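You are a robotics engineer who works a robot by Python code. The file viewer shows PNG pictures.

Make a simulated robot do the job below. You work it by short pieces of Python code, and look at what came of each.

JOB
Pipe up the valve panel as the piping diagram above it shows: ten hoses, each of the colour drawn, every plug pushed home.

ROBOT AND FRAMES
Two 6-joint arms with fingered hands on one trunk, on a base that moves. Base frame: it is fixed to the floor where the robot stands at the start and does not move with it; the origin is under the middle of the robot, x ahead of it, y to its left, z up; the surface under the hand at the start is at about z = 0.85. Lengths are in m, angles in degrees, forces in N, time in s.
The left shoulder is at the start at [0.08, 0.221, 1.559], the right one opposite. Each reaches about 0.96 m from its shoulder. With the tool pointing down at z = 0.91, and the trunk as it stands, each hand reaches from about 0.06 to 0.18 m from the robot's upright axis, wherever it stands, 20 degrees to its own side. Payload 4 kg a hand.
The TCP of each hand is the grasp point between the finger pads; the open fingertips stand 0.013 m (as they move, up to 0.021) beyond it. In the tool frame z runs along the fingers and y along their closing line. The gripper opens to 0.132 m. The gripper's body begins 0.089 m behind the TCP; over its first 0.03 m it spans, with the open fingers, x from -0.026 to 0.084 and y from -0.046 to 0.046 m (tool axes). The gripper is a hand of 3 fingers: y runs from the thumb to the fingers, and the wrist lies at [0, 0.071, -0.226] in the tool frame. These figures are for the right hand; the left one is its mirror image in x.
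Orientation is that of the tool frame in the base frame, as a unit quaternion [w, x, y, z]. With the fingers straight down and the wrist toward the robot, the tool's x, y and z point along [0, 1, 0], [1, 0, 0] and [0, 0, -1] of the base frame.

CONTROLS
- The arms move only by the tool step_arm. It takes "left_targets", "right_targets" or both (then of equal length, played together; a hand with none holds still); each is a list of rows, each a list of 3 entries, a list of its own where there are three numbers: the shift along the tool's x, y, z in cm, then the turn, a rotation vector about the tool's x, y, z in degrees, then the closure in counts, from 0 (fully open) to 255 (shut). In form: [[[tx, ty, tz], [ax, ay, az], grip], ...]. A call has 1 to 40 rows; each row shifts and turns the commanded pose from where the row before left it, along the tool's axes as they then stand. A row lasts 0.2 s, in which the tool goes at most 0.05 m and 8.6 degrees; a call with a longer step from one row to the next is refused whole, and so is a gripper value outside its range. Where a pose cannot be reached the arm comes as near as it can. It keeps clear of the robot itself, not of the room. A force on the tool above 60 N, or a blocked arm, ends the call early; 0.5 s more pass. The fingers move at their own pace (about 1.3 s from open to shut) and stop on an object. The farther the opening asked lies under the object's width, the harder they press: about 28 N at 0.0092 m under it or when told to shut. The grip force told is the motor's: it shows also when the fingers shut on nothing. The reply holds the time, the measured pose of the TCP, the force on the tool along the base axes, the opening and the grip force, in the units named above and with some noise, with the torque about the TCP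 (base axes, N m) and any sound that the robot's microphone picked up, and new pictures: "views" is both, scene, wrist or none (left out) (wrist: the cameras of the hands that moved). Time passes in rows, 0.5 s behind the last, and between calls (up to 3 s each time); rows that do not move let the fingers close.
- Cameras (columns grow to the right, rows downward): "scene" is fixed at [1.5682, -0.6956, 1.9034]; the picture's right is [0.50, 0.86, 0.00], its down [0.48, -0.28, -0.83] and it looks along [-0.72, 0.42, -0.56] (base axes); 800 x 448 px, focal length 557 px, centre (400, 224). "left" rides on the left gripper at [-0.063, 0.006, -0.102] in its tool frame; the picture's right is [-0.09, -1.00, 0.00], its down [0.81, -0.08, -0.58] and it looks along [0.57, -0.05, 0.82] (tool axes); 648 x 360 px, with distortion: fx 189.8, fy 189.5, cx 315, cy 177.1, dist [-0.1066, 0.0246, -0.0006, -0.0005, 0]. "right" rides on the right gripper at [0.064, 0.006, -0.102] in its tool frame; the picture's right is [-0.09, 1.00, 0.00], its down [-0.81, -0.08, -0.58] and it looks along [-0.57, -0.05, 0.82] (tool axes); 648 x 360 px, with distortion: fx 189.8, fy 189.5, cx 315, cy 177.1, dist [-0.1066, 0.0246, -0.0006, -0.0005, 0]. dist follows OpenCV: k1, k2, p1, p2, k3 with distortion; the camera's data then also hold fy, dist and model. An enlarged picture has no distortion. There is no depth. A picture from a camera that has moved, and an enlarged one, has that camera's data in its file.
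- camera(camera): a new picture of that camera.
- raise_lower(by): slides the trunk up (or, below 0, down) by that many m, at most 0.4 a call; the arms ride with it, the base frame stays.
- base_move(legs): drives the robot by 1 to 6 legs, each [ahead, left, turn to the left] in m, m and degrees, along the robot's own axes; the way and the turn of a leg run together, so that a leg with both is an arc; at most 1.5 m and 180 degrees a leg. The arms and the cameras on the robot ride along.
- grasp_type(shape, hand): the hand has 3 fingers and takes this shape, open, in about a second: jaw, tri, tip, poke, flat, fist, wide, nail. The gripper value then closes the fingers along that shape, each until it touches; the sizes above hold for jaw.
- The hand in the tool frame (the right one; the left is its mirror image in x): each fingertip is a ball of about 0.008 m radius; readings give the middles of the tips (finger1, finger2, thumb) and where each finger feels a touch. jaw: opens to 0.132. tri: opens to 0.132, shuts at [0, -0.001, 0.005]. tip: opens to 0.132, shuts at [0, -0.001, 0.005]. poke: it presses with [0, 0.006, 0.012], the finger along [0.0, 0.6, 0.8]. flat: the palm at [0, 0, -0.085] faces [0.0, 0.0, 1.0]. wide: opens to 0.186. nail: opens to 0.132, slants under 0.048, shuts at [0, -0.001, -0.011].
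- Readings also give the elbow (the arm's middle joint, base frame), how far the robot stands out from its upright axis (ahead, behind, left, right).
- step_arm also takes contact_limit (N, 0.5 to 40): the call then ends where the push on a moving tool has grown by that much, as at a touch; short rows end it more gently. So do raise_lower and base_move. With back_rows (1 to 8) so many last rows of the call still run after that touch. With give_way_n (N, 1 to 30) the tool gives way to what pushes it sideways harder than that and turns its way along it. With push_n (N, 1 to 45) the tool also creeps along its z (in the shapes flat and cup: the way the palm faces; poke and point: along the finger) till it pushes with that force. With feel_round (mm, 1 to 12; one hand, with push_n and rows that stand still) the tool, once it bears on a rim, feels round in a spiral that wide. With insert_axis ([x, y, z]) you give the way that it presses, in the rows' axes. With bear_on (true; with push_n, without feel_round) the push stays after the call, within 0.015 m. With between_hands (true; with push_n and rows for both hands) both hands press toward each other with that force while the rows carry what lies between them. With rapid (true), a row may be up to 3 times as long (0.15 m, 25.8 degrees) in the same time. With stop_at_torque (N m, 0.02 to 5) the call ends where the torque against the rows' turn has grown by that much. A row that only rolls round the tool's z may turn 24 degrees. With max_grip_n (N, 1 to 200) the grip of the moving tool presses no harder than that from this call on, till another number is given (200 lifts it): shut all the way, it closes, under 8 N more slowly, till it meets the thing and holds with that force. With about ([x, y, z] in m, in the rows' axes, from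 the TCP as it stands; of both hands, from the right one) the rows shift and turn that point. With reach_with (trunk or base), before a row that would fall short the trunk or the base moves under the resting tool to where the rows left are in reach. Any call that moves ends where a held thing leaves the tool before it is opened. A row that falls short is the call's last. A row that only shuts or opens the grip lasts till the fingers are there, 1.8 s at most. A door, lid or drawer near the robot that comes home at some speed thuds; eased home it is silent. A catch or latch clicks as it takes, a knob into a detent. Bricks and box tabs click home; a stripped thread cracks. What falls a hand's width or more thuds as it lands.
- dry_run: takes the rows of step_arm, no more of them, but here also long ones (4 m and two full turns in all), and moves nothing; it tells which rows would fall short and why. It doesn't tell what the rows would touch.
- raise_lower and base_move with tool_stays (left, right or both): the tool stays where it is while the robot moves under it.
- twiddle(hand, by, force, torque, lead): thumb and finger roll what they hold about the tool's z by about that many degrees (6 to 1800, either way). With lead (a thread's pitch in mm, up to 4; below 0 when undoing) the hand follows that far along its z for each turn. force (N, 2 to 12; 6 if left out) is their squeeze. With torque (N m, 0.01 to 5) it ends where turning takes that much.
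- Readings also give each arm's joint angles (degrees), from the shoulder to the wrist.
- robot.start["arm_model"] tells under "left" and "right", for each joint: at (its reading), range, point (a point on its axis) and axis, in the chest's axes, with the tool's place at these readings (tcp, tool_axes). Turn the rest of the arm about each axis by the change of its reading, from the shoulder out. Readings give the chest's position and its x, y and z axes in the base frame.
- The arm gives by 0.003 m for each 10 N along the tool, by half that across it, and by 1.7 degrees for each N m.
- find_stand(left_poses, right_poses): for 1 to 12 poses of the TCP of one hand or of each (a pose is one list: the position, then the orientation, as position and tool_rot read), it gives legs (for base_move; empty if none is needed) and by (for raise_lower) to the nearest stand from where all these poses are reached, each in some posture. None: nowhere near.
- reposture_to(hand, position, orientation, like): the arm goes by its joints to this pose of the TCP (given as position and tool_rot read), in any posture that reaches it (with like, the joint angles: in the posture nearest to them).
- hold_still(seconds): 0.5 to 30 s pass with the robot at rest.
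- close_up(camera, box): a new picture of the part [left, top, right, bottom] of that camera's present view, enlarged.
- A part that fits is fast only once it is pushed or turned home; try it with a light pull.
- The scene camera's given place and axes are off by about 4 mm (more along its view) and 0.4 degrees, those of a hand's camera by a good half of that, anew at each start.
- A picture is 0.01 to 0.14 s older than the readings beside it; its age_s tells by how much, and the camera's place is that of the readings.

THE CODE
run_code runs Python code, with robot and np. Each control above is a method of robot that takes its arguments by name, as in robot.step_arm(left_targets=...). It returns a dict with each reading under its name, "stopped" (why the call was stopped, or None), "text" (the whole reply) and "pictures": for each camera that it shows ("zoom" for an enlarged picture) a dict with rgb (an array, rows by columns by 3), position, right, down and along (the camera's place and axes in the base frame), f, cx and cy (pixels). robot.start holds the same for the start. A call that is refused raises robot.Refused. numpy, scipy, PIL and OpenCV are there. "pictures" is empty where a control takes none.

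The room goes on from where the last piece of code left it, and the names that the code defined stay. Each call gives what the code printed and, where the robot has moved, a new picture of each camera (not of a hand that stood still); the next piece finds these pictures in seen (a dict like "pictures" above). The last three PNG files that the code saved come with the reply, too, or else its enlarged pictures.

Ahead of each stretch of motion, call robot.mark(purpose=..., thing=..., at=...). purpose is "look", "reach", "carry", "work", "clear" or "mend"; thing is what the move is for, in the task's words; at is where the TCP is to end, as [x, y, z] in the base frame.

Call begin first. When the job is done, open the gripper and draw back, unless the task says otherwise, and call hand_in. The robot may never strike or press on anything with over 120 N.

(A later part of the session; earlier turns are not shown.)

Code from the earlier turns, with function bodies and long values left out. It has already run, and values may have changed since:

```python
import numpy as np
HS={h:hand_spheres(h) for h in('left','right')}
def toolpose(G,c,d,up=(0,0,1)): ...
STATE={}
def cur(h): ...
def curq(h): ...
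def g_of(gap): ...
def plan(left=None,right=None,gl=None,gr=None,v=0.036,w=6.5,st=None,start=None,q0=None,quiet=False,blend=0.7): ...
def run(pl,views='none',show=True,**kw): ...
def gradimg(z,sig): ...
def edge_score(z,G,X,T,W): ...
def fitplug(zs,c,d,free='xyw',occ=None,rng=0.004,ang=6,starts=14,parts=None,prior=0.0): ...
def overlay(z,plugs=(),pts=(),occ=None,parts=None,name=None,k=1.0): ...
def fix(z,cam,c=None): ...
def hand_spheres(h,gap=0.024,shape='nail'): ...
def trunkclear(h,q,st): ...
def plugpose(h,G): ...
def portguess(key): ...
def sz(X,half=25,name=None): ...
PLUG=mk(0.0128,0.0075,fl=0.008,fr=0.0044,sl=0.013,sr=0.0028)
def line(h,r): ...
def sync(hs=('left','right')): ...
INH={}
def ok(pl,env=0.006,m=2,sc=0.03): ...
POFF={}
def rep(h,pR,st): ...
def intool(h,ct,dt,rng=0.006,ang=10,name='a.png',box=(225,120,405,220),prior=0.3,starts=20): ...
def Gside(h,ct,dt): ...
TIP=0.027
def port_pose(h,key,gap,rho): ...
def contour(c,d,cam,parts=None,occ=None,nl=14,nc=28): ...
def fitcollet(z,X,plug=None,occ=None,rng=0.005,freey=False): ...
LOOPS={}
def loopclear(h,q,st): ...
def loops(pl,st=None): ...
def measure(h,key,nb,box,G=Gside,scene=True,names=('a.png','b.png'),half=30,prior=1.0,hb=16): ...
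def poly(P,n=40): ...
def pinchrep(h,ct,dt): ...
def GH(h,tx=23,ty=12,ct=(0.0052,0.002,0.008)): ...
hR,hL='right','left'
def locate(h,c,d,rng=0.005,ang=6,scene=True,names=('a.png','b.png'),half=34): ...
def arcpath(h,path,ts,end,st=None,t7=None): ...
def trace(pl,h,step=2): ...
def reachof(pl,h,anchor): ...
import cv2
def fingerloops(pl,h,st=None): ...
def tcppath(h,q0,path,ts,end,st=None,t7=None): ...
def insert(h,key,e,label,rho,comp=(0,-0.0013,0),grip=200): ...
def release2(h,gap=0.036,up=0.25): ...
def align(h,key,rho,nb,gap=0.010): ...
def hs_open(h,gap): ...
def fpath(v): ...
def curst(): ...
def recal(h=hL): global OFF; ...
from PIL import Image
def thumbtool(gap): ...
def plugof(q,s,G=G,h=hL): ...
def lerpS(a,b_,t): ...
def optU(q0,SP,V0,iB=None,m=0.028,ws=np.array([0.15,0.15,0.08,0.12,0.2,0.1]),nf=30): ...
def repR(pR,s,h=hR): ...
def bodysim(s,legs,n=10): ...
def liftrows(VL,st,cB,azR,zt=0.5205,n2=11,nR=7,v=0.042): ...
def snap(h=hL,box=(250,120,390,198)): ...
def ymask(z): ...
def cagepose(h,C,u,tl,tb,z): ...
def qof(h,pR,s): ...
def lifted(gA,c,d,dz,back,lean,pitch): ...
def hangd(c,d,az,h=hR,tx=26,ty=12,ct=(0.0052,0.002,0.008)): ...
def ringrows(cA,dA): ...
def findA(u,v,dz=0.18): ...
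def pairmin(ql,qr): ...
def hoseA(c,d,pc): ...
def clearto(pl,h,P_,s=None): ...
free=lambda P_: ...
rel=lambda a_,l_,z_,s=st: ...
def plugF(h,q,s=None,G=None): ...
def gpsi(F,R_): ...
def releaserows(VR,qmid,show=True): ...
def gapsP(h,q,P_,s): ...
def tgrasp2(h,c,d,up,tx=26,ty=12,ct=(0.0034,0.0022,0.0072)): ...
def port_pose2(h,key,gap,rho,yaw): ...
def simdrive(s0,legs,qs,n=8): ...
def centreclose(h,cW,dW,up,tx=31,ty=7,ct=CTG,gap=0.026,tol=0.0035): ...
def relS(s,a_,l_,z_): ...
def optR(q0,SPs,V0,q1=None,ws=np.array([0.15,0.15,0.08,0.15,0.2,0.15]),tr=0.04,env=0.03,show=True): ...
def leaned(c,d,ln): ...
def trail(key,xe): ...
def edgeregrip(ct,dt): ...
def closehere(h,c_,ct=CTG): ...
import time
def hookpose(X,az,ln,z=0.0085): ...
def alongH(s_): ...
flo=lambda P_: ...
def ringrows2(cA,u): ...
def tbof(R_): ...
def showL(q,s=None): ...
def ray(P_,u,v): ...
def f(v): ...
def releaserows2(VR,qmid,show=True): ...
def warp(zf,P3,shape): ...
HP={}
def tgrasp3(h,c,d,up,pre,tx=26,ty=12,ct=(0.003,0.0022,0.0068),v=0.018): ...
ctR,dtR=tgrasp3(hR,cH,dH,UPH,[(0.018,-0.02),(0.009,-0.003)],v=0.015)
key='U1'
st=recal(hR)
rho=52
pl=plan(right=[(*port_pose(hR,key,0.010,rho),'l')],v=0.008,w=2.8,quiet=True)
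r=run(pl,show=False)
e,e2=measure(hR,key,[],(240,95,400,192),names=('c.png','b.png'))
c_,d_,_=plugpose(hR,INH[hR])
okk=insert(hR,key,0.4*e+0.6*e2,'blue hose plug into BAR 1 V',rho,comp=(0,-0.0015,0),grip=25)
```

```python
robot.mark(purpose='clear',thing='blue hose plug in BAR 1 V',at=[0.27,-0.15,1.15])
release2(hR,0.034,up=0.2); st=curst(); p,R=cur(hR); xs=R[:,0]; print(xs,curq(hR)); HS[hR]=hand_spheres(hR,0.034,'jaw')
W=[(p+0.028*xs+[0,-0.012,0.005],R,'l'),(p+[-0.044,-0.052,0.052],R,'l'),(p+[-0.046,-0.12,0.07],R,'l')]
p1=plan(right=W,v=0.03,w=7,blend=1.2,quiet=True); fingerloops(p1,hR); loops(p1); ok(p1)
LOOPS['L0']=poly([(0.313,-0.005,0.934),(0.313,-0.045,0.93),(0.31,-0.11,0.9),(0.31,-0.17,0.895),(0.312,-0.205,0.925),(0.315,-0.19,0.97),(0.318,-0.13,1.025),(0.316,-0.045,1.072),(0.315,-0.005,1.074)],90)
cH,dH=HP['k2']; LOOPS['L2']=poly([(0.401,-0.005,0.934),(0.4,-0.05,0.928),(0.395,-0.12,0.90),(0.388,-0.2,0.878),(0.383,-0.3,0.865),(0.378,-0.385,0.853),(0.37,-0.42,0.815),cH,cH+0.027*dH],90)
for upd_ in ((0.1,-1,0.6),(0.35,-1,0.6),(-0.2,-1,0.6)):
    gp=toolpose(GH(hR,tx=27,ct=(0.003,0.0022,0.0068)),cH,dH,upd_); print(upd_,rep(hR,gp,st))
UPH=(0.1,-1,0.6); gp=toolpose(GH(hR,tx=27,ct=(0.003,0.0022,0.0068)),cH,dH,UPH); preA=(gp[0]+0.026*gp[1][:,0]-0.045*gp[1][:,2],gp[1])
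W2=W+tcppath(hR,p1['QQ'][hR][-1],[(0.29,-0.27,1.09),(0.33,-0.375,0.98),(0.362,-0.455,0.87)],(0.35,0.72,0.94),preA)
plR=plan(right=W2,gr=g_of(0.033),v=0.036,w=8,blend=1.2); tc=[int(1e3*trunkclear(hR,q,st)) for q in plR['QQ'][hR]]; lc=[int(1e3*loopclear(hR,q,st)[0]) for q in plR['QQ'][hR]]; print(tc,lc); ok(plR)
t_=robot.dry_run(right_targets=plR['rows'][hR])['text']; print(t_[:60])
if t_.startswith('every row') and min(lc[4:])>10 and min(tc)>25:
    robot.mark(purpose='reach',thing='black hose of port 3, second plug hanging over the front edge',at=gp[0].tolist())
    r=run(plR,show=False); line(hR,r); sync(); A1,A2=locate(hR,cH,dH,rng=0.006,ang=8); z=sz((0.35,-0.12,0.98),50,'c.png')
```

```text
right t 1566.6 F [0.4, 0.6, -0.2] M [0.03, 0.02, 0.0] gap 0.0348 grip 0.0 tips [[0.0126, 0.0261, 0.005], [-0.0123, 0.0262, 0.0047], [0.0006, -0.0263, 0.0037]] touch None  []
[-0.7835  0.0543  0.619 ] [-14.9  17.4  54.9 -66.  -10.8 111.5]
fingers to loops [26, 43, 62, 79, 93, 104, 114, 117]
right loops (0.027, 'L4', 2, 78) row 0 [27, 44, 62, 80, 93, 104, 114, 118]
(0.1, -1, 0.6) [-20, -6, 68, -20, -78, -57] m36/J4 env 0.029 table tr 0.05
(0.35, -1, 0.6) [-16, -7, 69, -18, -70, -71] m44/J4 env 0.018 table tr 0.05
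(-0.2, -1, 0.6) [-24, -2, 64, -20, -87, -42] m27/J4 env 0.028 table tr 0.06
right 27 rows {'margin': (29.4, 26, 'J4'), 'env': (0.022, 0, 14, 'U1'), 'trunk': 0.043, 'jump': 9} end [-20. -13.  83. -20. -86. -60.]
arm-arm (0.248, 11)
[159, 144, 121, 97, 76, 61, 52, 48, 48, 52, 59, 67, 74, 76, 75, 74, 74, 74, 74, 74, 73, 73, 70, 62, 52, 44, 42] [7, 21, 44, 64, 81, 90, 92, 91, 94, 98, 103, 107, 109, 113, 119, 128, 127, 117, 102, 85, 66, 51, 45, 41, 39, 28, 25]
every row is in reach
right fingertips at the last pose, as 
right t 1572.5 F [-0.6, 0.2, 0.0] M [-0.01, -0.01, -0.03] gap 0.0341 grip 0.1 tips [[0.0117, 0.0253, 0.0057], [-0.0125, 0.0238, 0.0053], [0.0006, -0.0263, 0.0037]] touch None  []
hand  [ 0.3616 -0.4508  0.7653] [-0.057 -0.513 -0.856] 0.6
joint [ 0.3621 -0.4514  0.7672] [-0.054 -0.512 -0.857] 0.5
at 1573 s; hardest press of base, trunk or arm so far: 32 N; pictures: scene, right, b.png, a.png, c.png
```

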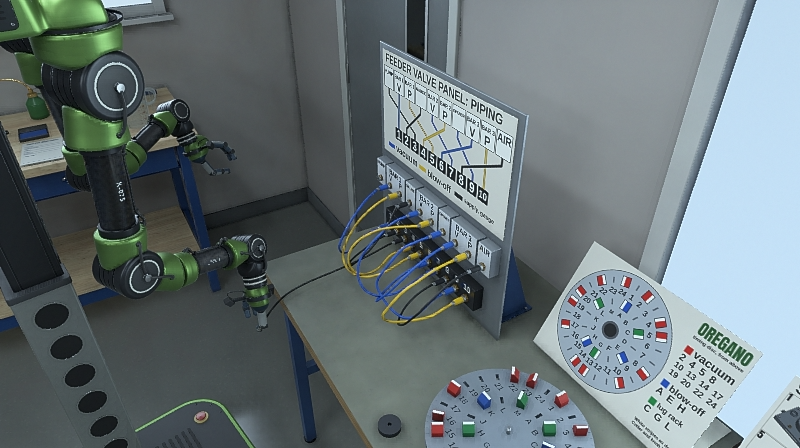

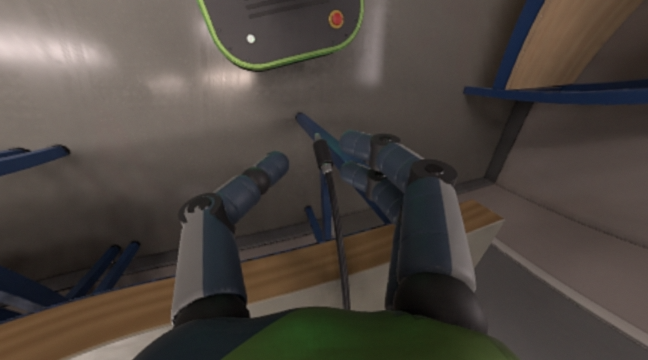

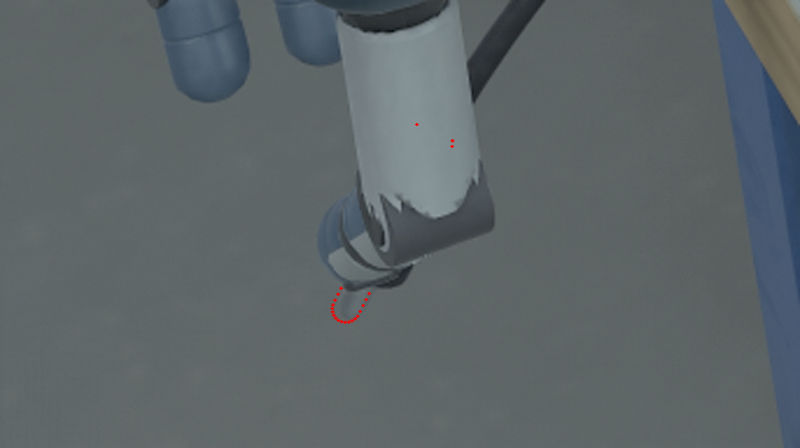

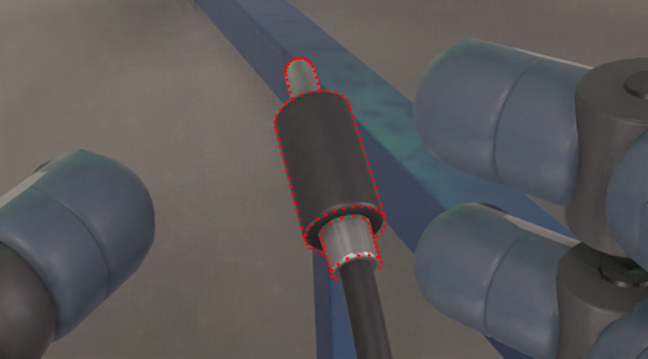

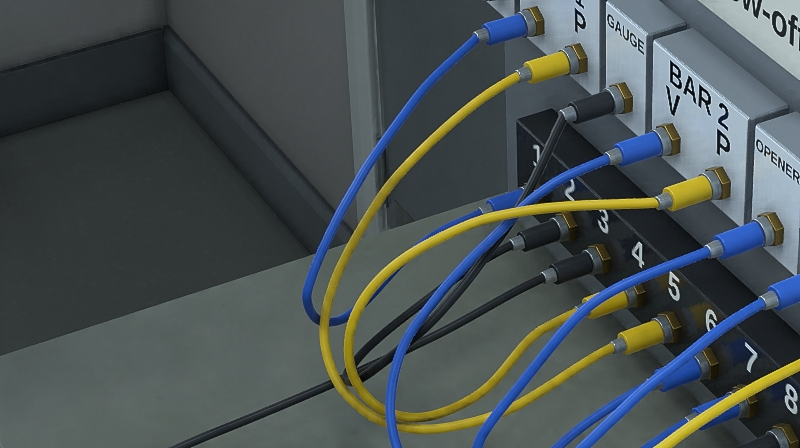

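```python
LK2=LOOPS.pop('L2'); cH,dH=(A1[0]+A2[0])/2,A2[1]; HS[hR]=hand_spheres(hR,0.03,'jaw')
ctR,dtR=tgrasp3(hR,cH,dH,UPH,[(0.021,-0.018),(0.009,-0.003)],v=0.015,tx=27)
key='U0'; POFF[key]=np.array([0,-0.001,0]); st=recal(hR); rho=44
tR=port_pose(hR,key,0.021,rho); cT=portguess(key)-[0,TIP+0.021,0]; anchor=portguess('L2')-[0,0.035,0]; q=qof(hR,port_pose(hR,key,-0.014,rho),st); print(rep(hR,port_pose(hR,key,-0.014,rho),st),loopclear(hR,q,st))
pth=[(0.355,-0.451,0.835),(0.33,-0.408,0.92),(0.295,-0.335,1.0),(0.265,-0.255,1.055),(0.252,-0.178,1.08),(0.255,-0.105,1.078),cT]
W=arcpath(hR,pth,(0.06,0.2,0.4,0.63,0.83,0.96,1),tR)
pl=plan(right=W,gr=255,v=0.034,w=8.0,blend=1.2); trace(pl,hR,4); loops(pl); reachof(pl,hR,anchor); print([int(1e3*trunkclear(hR,q,st)) for q in pl['QQ'][hR]]); t_=robot.dry_run(right_targets=pl['rows'][hR])['text']; print(t_[:80])
```

```text
right loops (0.173, 'L4', 28, 48) row 6 [190, 191, 191, 189, 182, 175, 173]
right t 1574.5 F [-0.2, 0.5, 0.1] M [0.01, -0.01, -0.01] gap 0.0292 grip 0.0 tips [[0.0123, 0.0234, 0.0047], [-0.012, 0.0212, 0.0057], [0.0002, -0.0234, 0.0041]] touch None  []
right in tool [2.6 1.1 5.4] dir [ 0.444 -0.174  0.879] score 0.6
off by 1.8
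right t 1576.3 F [-0.4, 0.5, 0.0] M [-0.01, -0.03, 0.02] gap 0.0071 grip 10.9 tips [[0.0116, 0.0136, 0.0051], [-0.0123, 0.003, 0.0031], [0.0, -0.0106, 0.0025]] touch [[0.0077, 0.0079, 0.0053], [-0.0052, 0.0084, -0.005], [0.002, -0.0034, 0.004]]  []
right in tool [3.1 3.  6.1] dir [ 0.25  -0.235  0.939] score 0.57
f1 axial -1.3 radial [ 8.8 10.3  0.2] 13.5
f2 axial -6.7 radial [-13.8  -1.6   3.3] 14.2
th axial -1.0 radial [ -2.9 -13.9  -2.7] 14.4
model err mm [ 2.3  0.7 -0.2] deg [-0.17 -0.02 -0.05] elbow [ 0.5066 -0.6789  1.1998] [ 1.5 -1.4  0.8] q [-20.2  -5.8  68.5 -19.1 -77.9 -57.1]
[-23, 24, 50, -56, -25, 117] m48/J2 env 0.017 U0 tr 0.19 (0.029, 'L0', 0, 84)
right 24 rows {'margin': (37.0, 0, 'J4'), 'env': (0.035, 0, 5, 'table'), 'trunk': 0.044, 'jump': 9} end [-26.  18.  59. -53. -28. 114.]
arm-arm (0.243, 13)
0 [ 0.361 -0.45   0.776] d [-0.04 -0.29 -0.96] hose side [-0.05  1.   -0.04] [-20, -8, 72, -19, -78, -56]
4 [ 0.34  -0.425  0.886] d [-0.26  0.15 -0.95] hose side [0.18 0.91 0.36] [-27, -25, 102, -23, -71, -34]
8 [ 0.306 -0.359  0.974] d [-0.43  0.53 -0.73] hose side [0.58 0.66 0.49] [-32, -26, 107, -29, -61, -1]
12 [ 0.277 -0.289  1.032] d [-0.46  0.79 -0.41] hose side [0.9  0.35 0.27] [-34, -20, 102, -35, -51, 32]
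16 [ 0.258 -0.215  1.068] d [-0.35  0.93 -0.12] hose side [ 0.98  0.07 -0.16] [-34, -9, 91, -43, -41, 67]
20 [ 0.255 -0.117  1.078] d [-0.11  0.99  0.02] hose side [ 0.79 -0.15 -0.6 ] [-29, 7, 74, -50, -32, 101]
23 [ 0.259 -0.052  1.074] d [-0.  1. -0.] hose side [ 0.67 -0.25 -0.7 ] [-26, 18, 59, -53, -28, 114]
right loops (0.03, 'L0', 0, 76) row 23 [179, 188, 202, 215, 200, 183, 168, 156, 146, 136, 124, 113, 103, 97, 92, 89, 85, 82, 74, 62, 50, 38, 32, 30]
from anchor [429, 424, 416, 405, 393, 381, 369, 356, 345, 335, 325, 316, 307, 300, 292, 283, 273, 265, 254, 240, 225, 212, 204, 202]
[46, 44, 55, 68, 73, 74, 75, 76, 76, 76, 76, 76, 74, 66, 58, 52, 49, 50, 57, 71, 92, 120, 144, 153]
every row is in reach
right fingertips at the last pose, as now bent (base frame
at 1576 s; hardest press of base, trunk or arm so far: 32 N; pictures: scene, right, b.png, a.png
```

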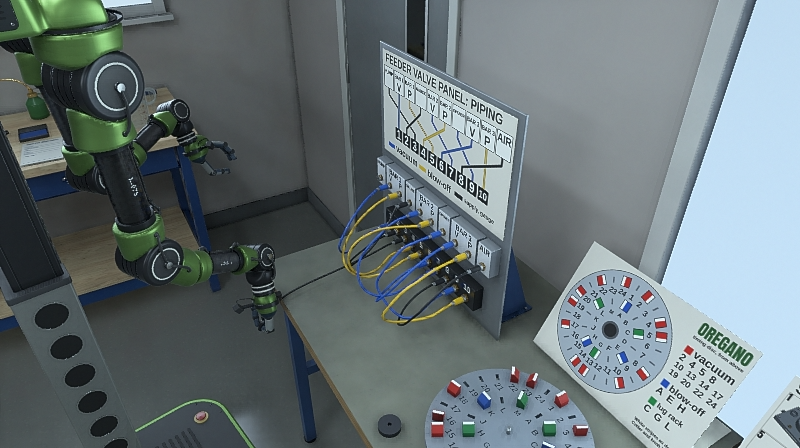

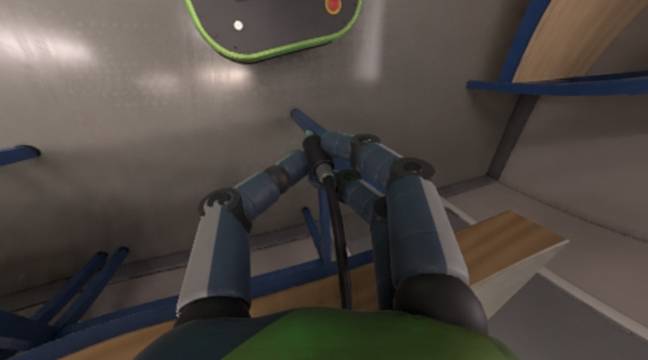

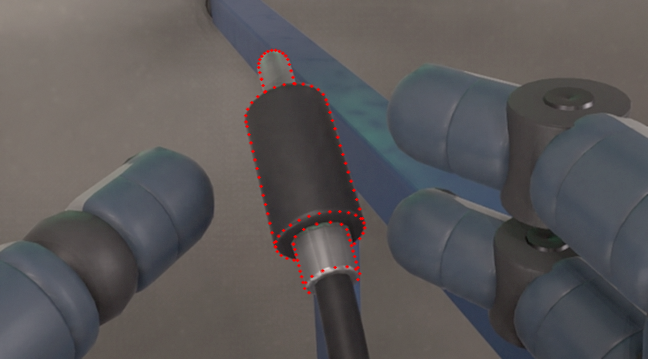

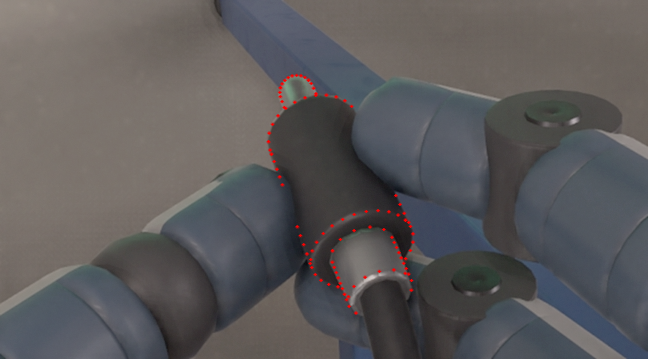

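```python
ok(pl); robot.mark(purpose='carry',thing='black hose plug to PUMP',at=port_pose(hR,key,-0.014,rho)[0].tolist())
r=run(pl,show=False); line(hR,r); sync()
c_,d_,_=intool(hR,ctR,dtR,rng=0.003,ang=14,box=(245,115,385,193),name=None); INH[hR]=Gside(hR,c_,d_); pinchrep(hR,c_,d_)
e,e2=measure(hR,key,[],(240,95,400,192)); z=sz((0.31,-0.14,0.98),56,'c.png')
for gap in (0.01,-0.014): pp=port_pose(hR,key,gap,rho); print(rep(hR,pp,st),loopclear(hR,qof(hR,pp,st),st)[:2])
```

```text
right t 1581.9 F [-0.4, 0.1, 0.0] M [0.0, 0.03, -0.05] gap 0.0056 grip 16.0 tips [[0.0113, 0.0115, 0.005], [-0.0123, 0.003, 0.0031], [0.0002, -0.0089, 0.0031]] touch [[0.0075, 0.009, 0.0048], [-0.0047, 0.0061, -0.002], [0.0013, -0.0023, 0.0047]]  []
right in tool [2.3 3.7 6.2] dir [ 0.189 -0.195  0.962] score 0.59
f1 axial -0.9 radial [ 9.2  7.6 -0.3] 11.9
f2 axial -5.6 radial [-13.5  -1.8   2.3] 13.8
th axial -0.9 radial [ -1.9 -12.8  -2.2] 13.1
[('U0', [1.4, 0.9], np.float64(0.76))]
right panel shift mm [ 1.2 -0.3  1. ] rot mrad [ 0. -0. -0.] sd [3.8 6.8 2.2] rms 0.01
hand : in tool [2.2 3.7 6.6] [ 0.19  -0.196  0.962] 0.57 port [ 1.2 -0.3  1. ] 0.75 hole-tip [-1.2 22.  -0.3] dir [ 4.  -0.8]
joint: in tool [2.4 3.7 6.1] [ 0.19  -0.194  0.962] 0.5 scene port 0.76 hole-tip [-0.9 22.5 -0.5] dir [ 4.  -0.8]
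[-23, 18, 60, -48, -23, 107] m57/J2 env 0.041 U0 tr 0.15 (0.029, 'L0')
[-22, 22, 53, -50, -20, 108] m51/J2 env 0.017 U0 tr 0.18 (0.029, 'L0')
at 1582 s; hardest press of base, trunk or arm so far: 32 N; pictures: scene, right, b.png, a.png, c.png
```

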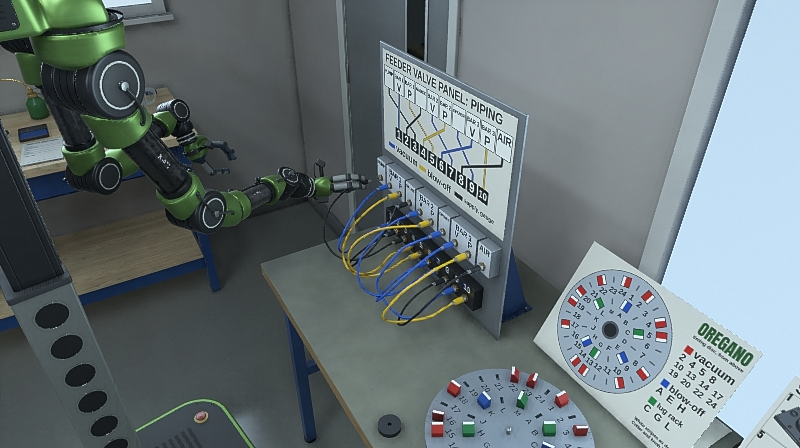

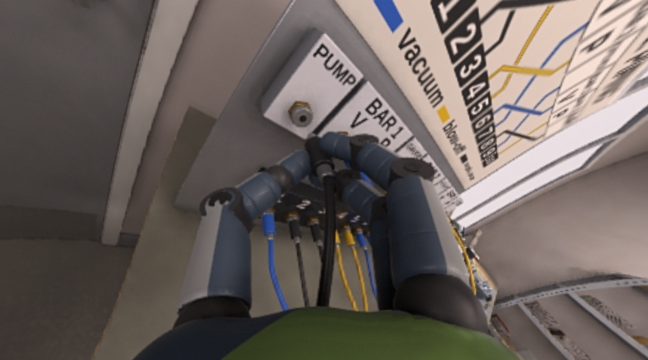

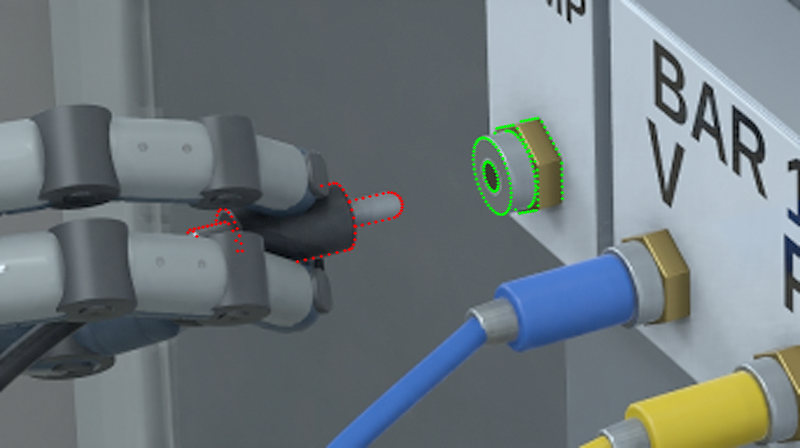

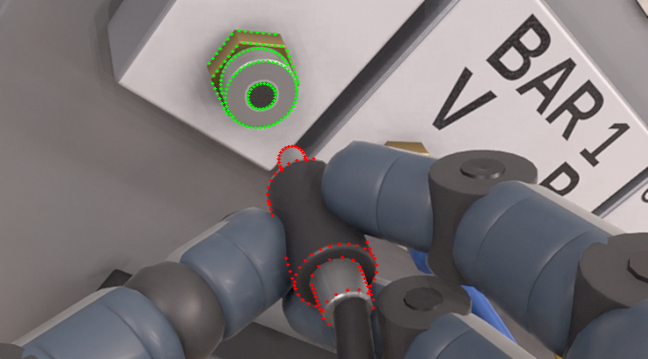

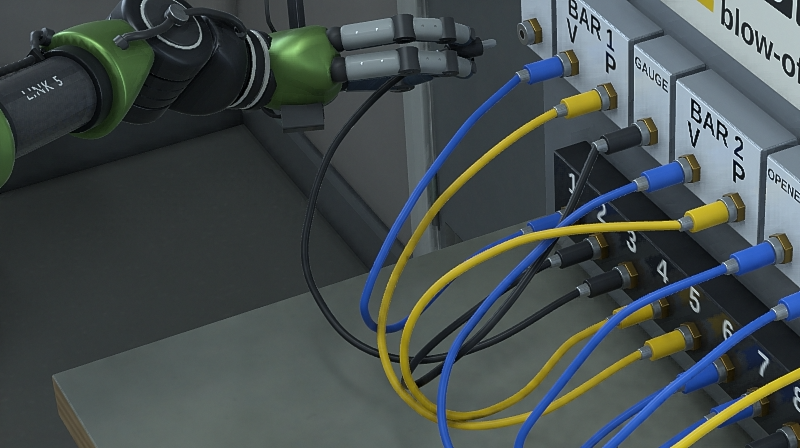

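```python
e,e2=align(hR,key,rho,[],gap=0.010); assert np.abs((e+e2)[[0,2]]/2).max()<0.004 and np.abs(e-e2).max()<0.0025
c_,d_,_=plugpose(hR,INH[hR]); print(np.degrees(d_[[0,2]])); assert np.abs(np.degrees(d_[[0,2]])).max()<3.5
okk=insert(hR,key,0.4*e+0.6*e2,'black hose plug into PUMP',rho,comp=(0,-0.0015,0),grip=25); print(okk)
```

```text
right t 1583.2 F [0.7, 0.4, -1.2] M [0.02, 0.01, -0.02] gap 0.0056 grip 15.7 tips [[0.0113, 0.0115, 0.005], [-0.0123, 0.003, 0.0031], [0.0002, -0.0089, 0.0031]] touch [[0.0073, 0.0091, 0.0059], [-0.0048, 0.0055, -0.0026], [0.0009, -0.0029, 0.0043]]  []
[('U0', [1.2, 0.2], np.float64(0.74))]
right panel shift mm [ 0.9 -0.4  0.3] rot mrad [ 0. -0. -0.] sd [3.7 6.8 2.3] rms 0.0
hand : in tool [2.  3.7 6.8] [ 0.187 -0.196  0.963] 0.53 port [ 0.9 -0.4  0.3] 0.76 hole-tip [0.4 9.3 0.9] dir [ 0.3 -0.1]
joint: in tool [2.1 3.7 6.6] [ 0.189 -0.194  0.963] 0.47 scene port 0.76 hole-tip [0.6 9.5 0.7] dir [ 0.3 -0. ]
[ 0.2964 -0.1346]
right t 1585.7 F [-0.6, 2.4, 0.2] M [0.02, 0.01, -0.02] gap 0.005 grip 16.0 tips [[0.0122, 0.0118, 0.0039], [-0.0113, 0.0028, 0.0039], [0.0, -0.0098, 0.003]] touch [[0.0071, 0.0083, 0.005], [-0.0047, 0.0071, -0.0003], [0.0011, -0.004, 0.0039]] stopped in row 9 (right hand): the force on the tool changed by as muc []
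moved [ 1.  16.7 -0.3] stem in about 7.3 rows 9
port [ 1.4  0.  -0.5] 0.76 | gap mm 7.9 tilt deg x,z [1. 1.] mouth [-0.2  0. ] score 0.6 in tool [2.1 3.4 6.1]
right t 1588.2 F [0.6, -16.1, 1.2] M [0.1, -0.04, -0.03] gap 0.0055 grip 24.8 tips [[0.0122, 0.0118, 0.0039], [-0.0118, 0.001, 0.0034], [0.0008, -0.0067, 0.0021]] touch [[0.0071, 0.0097, 0.004], [-0.0066, 0.0067, -0.0022], [0.001, -0.0019, 0.0037]]  ['heard: snap']
moved [-2.6  9.6 -0.5] ['heard: snap']
True
at 1588 s; hardest press of base, trunk or arm so far: 32 N; pictures: scene, right, c.png, a.png, b.png
```

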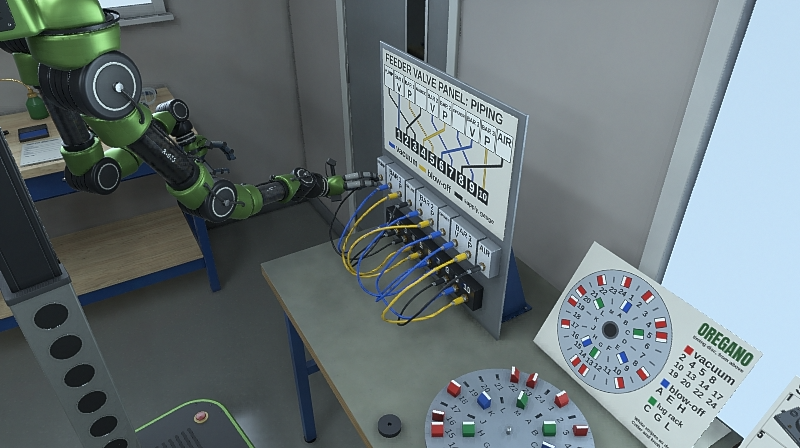

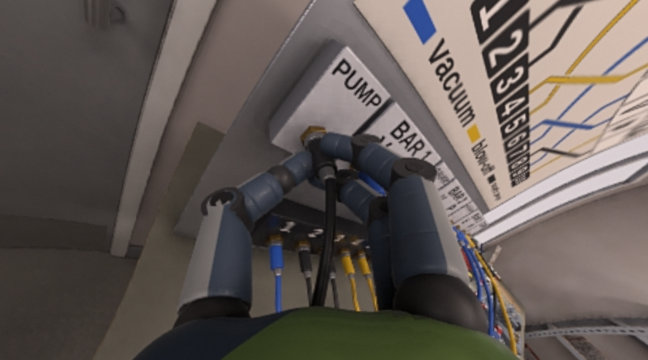

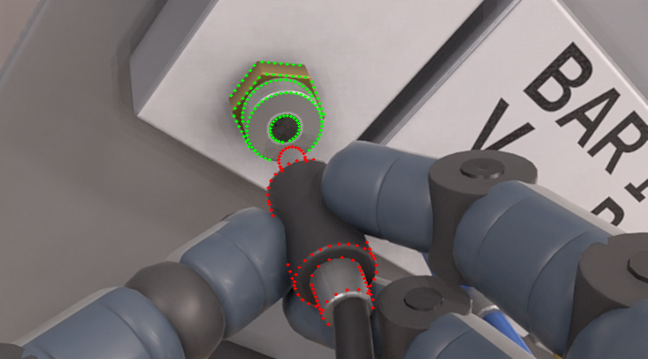

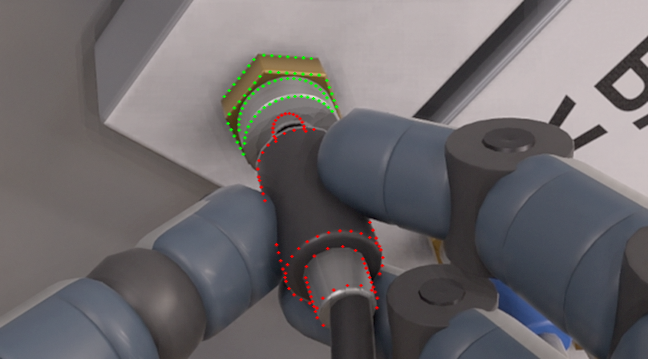

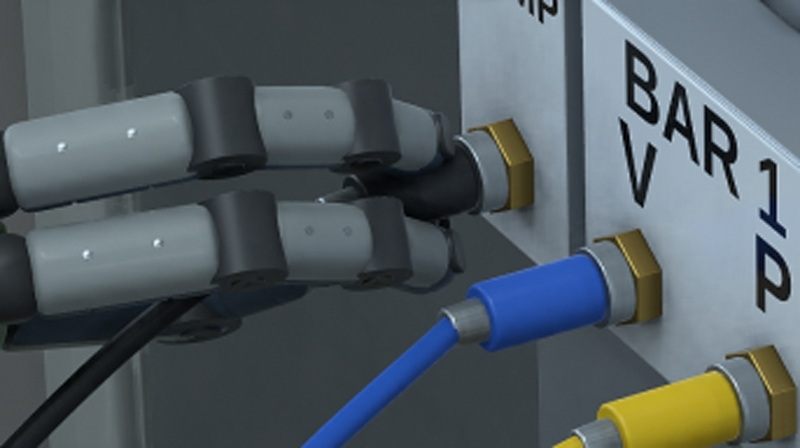

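```python
robot.mark(purpose='clear',thing='black hose plug in PUMP',at=[0.2,-0.25,1.17])
release2(hR,0.034,up=0.2); st=curst(); p,R=cur(hR); xs=R[:,0]; HS[hR]=hs_open(hR,0.06)
W=[(p+0.028*xs+[0,-0.012,0.005],R,'l'),(p+[-0.044,-0.052,0.056],R,'l'),(p+[-0.058,-0.13,0.085],R,'l'),(p+[-0.06,-0.22,0.095],R,'l')]
plR=plan(right=W,v=0.032,w=7,blend=1.2); print([int(1e3*trunkclear(hR,q,st)) for q in plR['QQ'][hR]]); loops(plR); ok(plR,env=0.003)
for i,row in enumerate(plR['rows'][hR]):
    if i>=5: row[2]=int(g_of(0.07))
r=run(plR,show=False); line(hR,r); sync()
ims=[]
for X in ((0.315,-0.02,1.074),(0.45,-0.02,1.074),(0.595,-0.02,1.074),(0.72,-0.02,1.074)): ims.append(sz(X,20)['rgb'])
Image.fromarray(np.vstack([np.hstack(ims[:2]),np.hstack(ims[2:])])).save('a.png'); ims=[]
for X in ((0.355,-0.02,0.934),(0.465,-0.02,0.934),(0.575,-0.02,0.934),(0.675,-0.02,0.934)): ims.append(sz(X,17)['rgb'])
Image.fromarray(np.vstack([np.hstack(ims[:2]),np.hstack(ims[2:])])).save('b.png'); z=sz((0.5,-0.11,0.99),78,'c.png')
```

```text
right t 1589.3 F [-0.4, 0.2, -0.5] M [-0.01, 0.01, 0.01] gap 0.0357 grip 0.0 tips [[0.0116, 0.0259, 0.005], [-0.012, 0.0243, 0.0052], [0.0, -0.0264, 0.0041]] touch None  []
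right 11 rows {'margin': (48.1, 10, 'J2'), 'env': (0.03, 0, 14, 'U0'), 'trunk': 0.05, 'jump': 6} end [-48.  -0.  99. -48. -55. 109.]
arm-arm (0.165, 10)
[175, 166, 151, 134, 116, 99, 83, 68, 57, 51, 50]
right loops (0.023, 'L0', 0, 83) row 0 [23, 42, 65, 88, 111, 132, 152, 170, 183, 194, 198]
right t 1592.5 F [1.0, -0.1, -0.6] M [0.02, -0.02, -0.03] gap 0.0688 grip 0.1 tips [[0.0125, 0.0424, 0.0052], [-0.0121, 0.0415, 0.0055], [-0.0006, -0.0429, 0.0035]] touch None  []
at 1593 s; hardest press of base, trunk or arm so far: 32 N; pictures: scene, right, a.png, b.png, c.png
```

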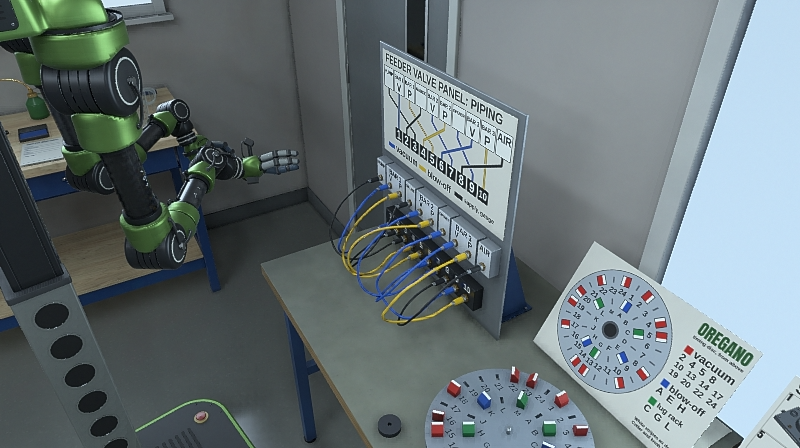

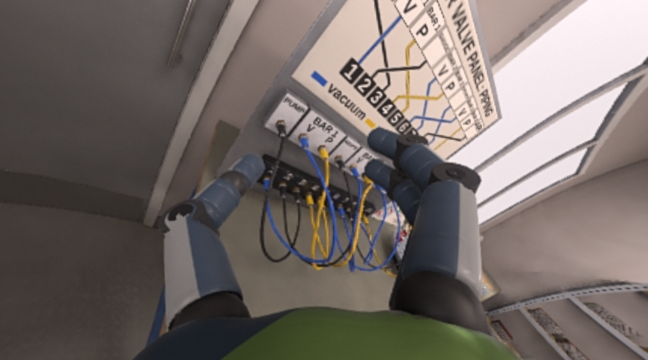

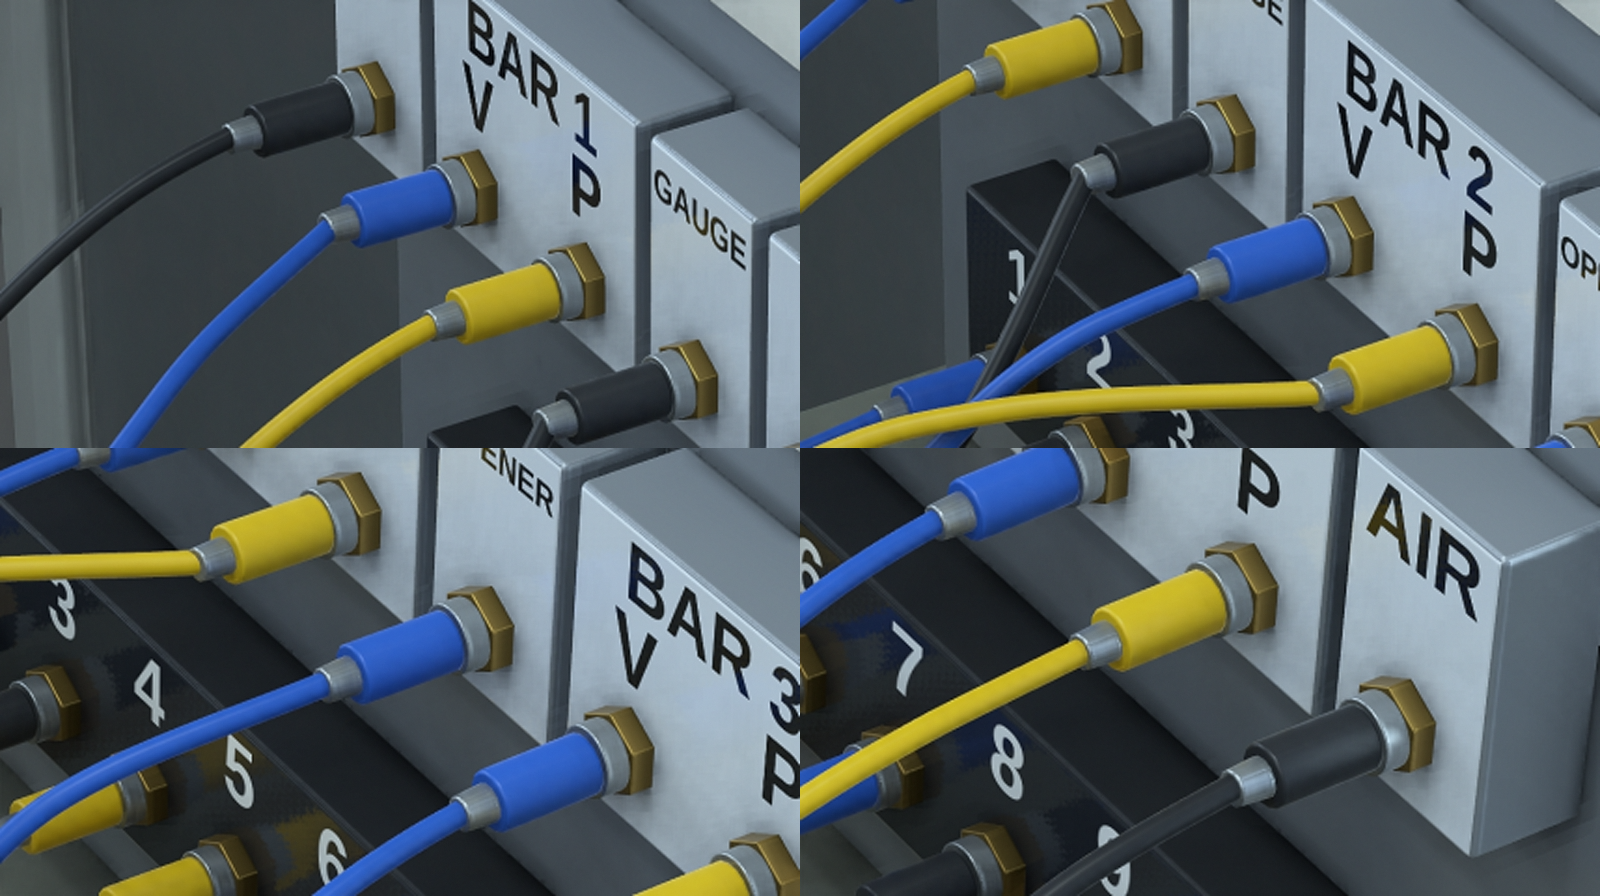

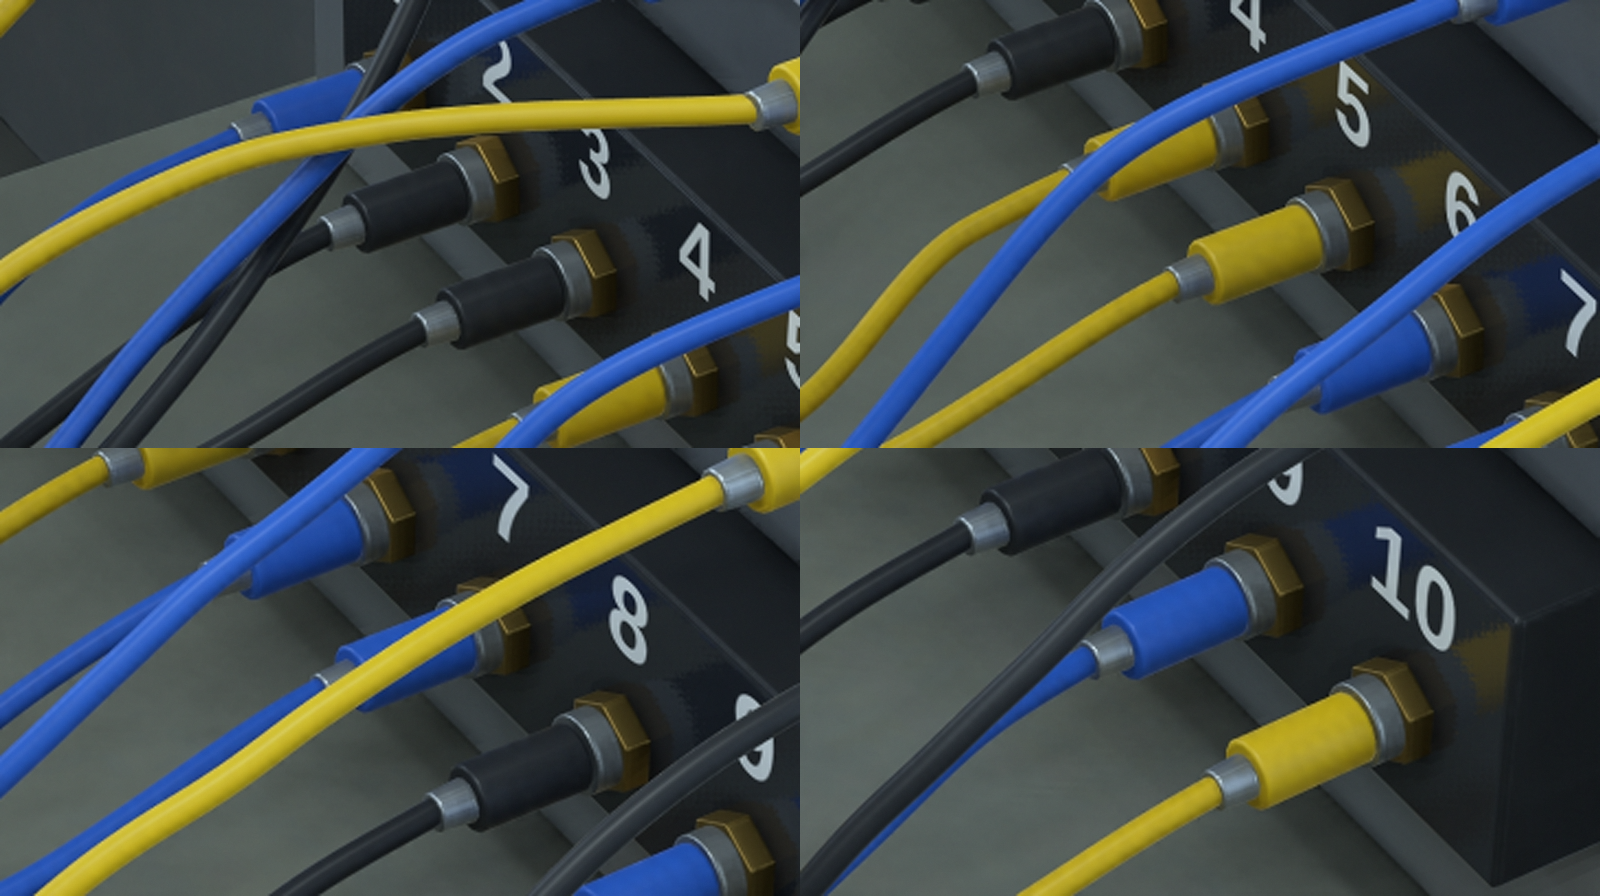

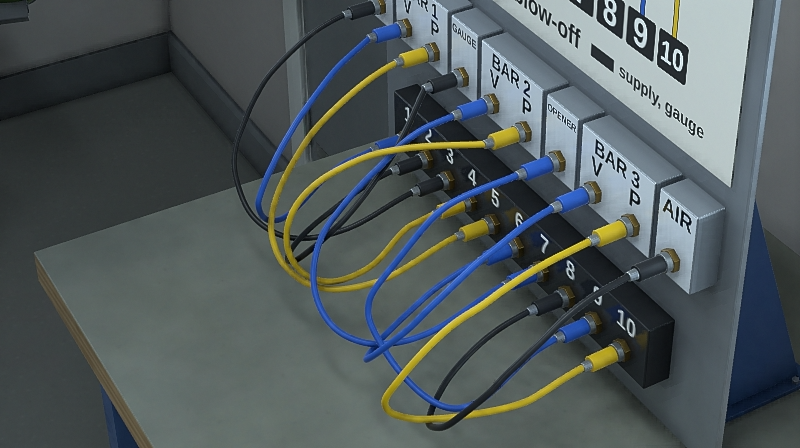

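```python
out=[]
for k_ in ['U%d'%i for i in range(10)]+['L%d'%i for i in range(10)]:
    X=portguess(k_); c0=X-[0,0.013,0]; zf=fix(sz(X-[0,0.015,0],9),'scene'); G_=gradimg(zf,1.2); d0=np.array([0,1.,0]); sc=[]
    for gy in np.arange(-3,7.01,0.25):
        b2=[]
        for dz in (-0.6,-0.3,0,0.3,0.6):
            X_,T_,W_=contour(c0+np.array([0,-gy,dz])*1e-3,d0,zf['position'],PLUG,None); W_=W_*((X_-c0)@d0<0.008); b2.append(edge_score(zf,G_,X_,T_,W_)/W_.sum())
        sc.append(max(b2))
    out.append((k_,float(np.arange(-3,7.01,0.25)[int(np.argmax(sc))]),round(float(max(sc)),2)))
print(out)
A0=robot.start['pictures']['scene']['rgb']; A1_=robot.camera(camera='scene')['pictures']['scene']['rgb']
df=np.abs(cv2.GaussianBlur(A0,(0,0),1).astype(int)-cv2.GaussianBlur(A1_,(0,0),1).astype(int)).max(2); Image.fromarray(np.vstack([np.hstack([A0,A1_]),np.hstack([np.repeat(np.clip(df*4,0,255).astype('u1')[...,None],3,2),np.zeros_like(A0)])])).save('a.png'); print(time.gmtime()[3:5],STATE['left_finger_gap'],STATE['right_finger_gap'])
```

```text
[('U0', -0.5, 0.46), ('U1', 0.0, 0.76), ('U2', -0.75, 0.8), ('U3', -1.0, 0.51), ('U4', -0.25, 0.76), ('U5', -0.75, 0.85), ('U6', -0.5, 0.75), ('U7', 1.25, 0.51), ('U8', -0.5, 0.74), ('U9', -1.0, 0.49), ('L0', -0.5, 0.63), ('L1', -1.0, 0.5), ('L2', -0.75, 0.47), ('L3', -0.5, 0.71), ('L4', -0.5, 0.8), ('L5', -1.0, 0.62), ('L6', -1.5, 0.7), ('L7', -0.5, 0.45), ('L8', -0.75, 0.68), ('L9', -0.5, 0.65)]
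(11, 10) 0.0308 0.0688
at 1593 s; hardest press of base, trunk or arm so far: 32 N; pictures: a.png
```

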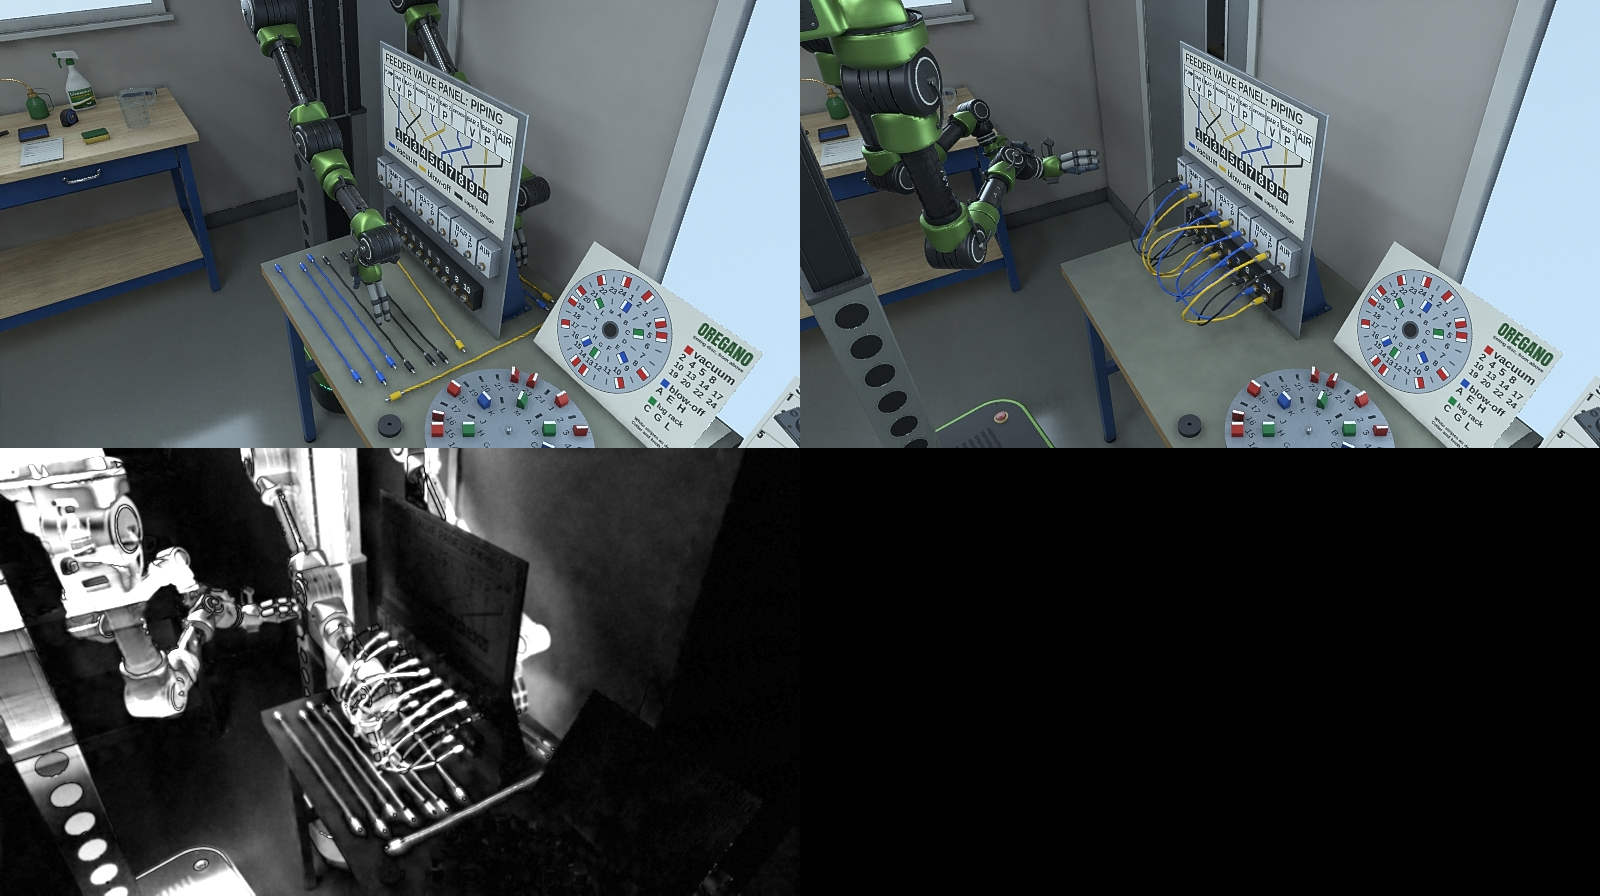

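```python
ims=[]
for k_ in ('U6','U7','U8','U4'):
    X=portguess(k_); zr_=sz(X-[0,0.012,0],8); zf=fix(zr_,'scene'); f_=fitplug([zf],X-[0,0.0125,0],(0,1,0),'yzwp',rng=0.002,ang=4,starts=40,prior=0.02)
    o_,s2,pts=fitcollet(zf,X,(f_[0],f_[1]),None,rng=0.002) if False else (None,None,None)
    print(k_,((f_[0]-X+[0,0.013,0])*1e3).round(2),np.degrees(f_[1][[0,2]]).round(1),round(f_[2],2)); overlay(zf,[(X-[0,0.0125,0],np.array([0,1.,0]))],name='t.png'); ims.append(np.array(Image.open('t.png').convert('RGB')))
Image.fromarray(np.vstack([np.hstack(ims[:2]),np.hstack(ims[2:])])).save('a.png')
```

```text
U6 [1.48 0.5  0.77] [8.4 8. ] 0.68
U7 [1.69 0.5  0.5 ] [7.3 9.7] 0.68
U8 [-0.29  0.5  -1.1 ] [-4.1 -2.6] 0.76
U4 [1.52 0.5  0.95] [9.2 6.7] 0.67
at 1593 s; hardest press of base, trunk or arm so far: 32 N; pictures: t.png, a.png
```

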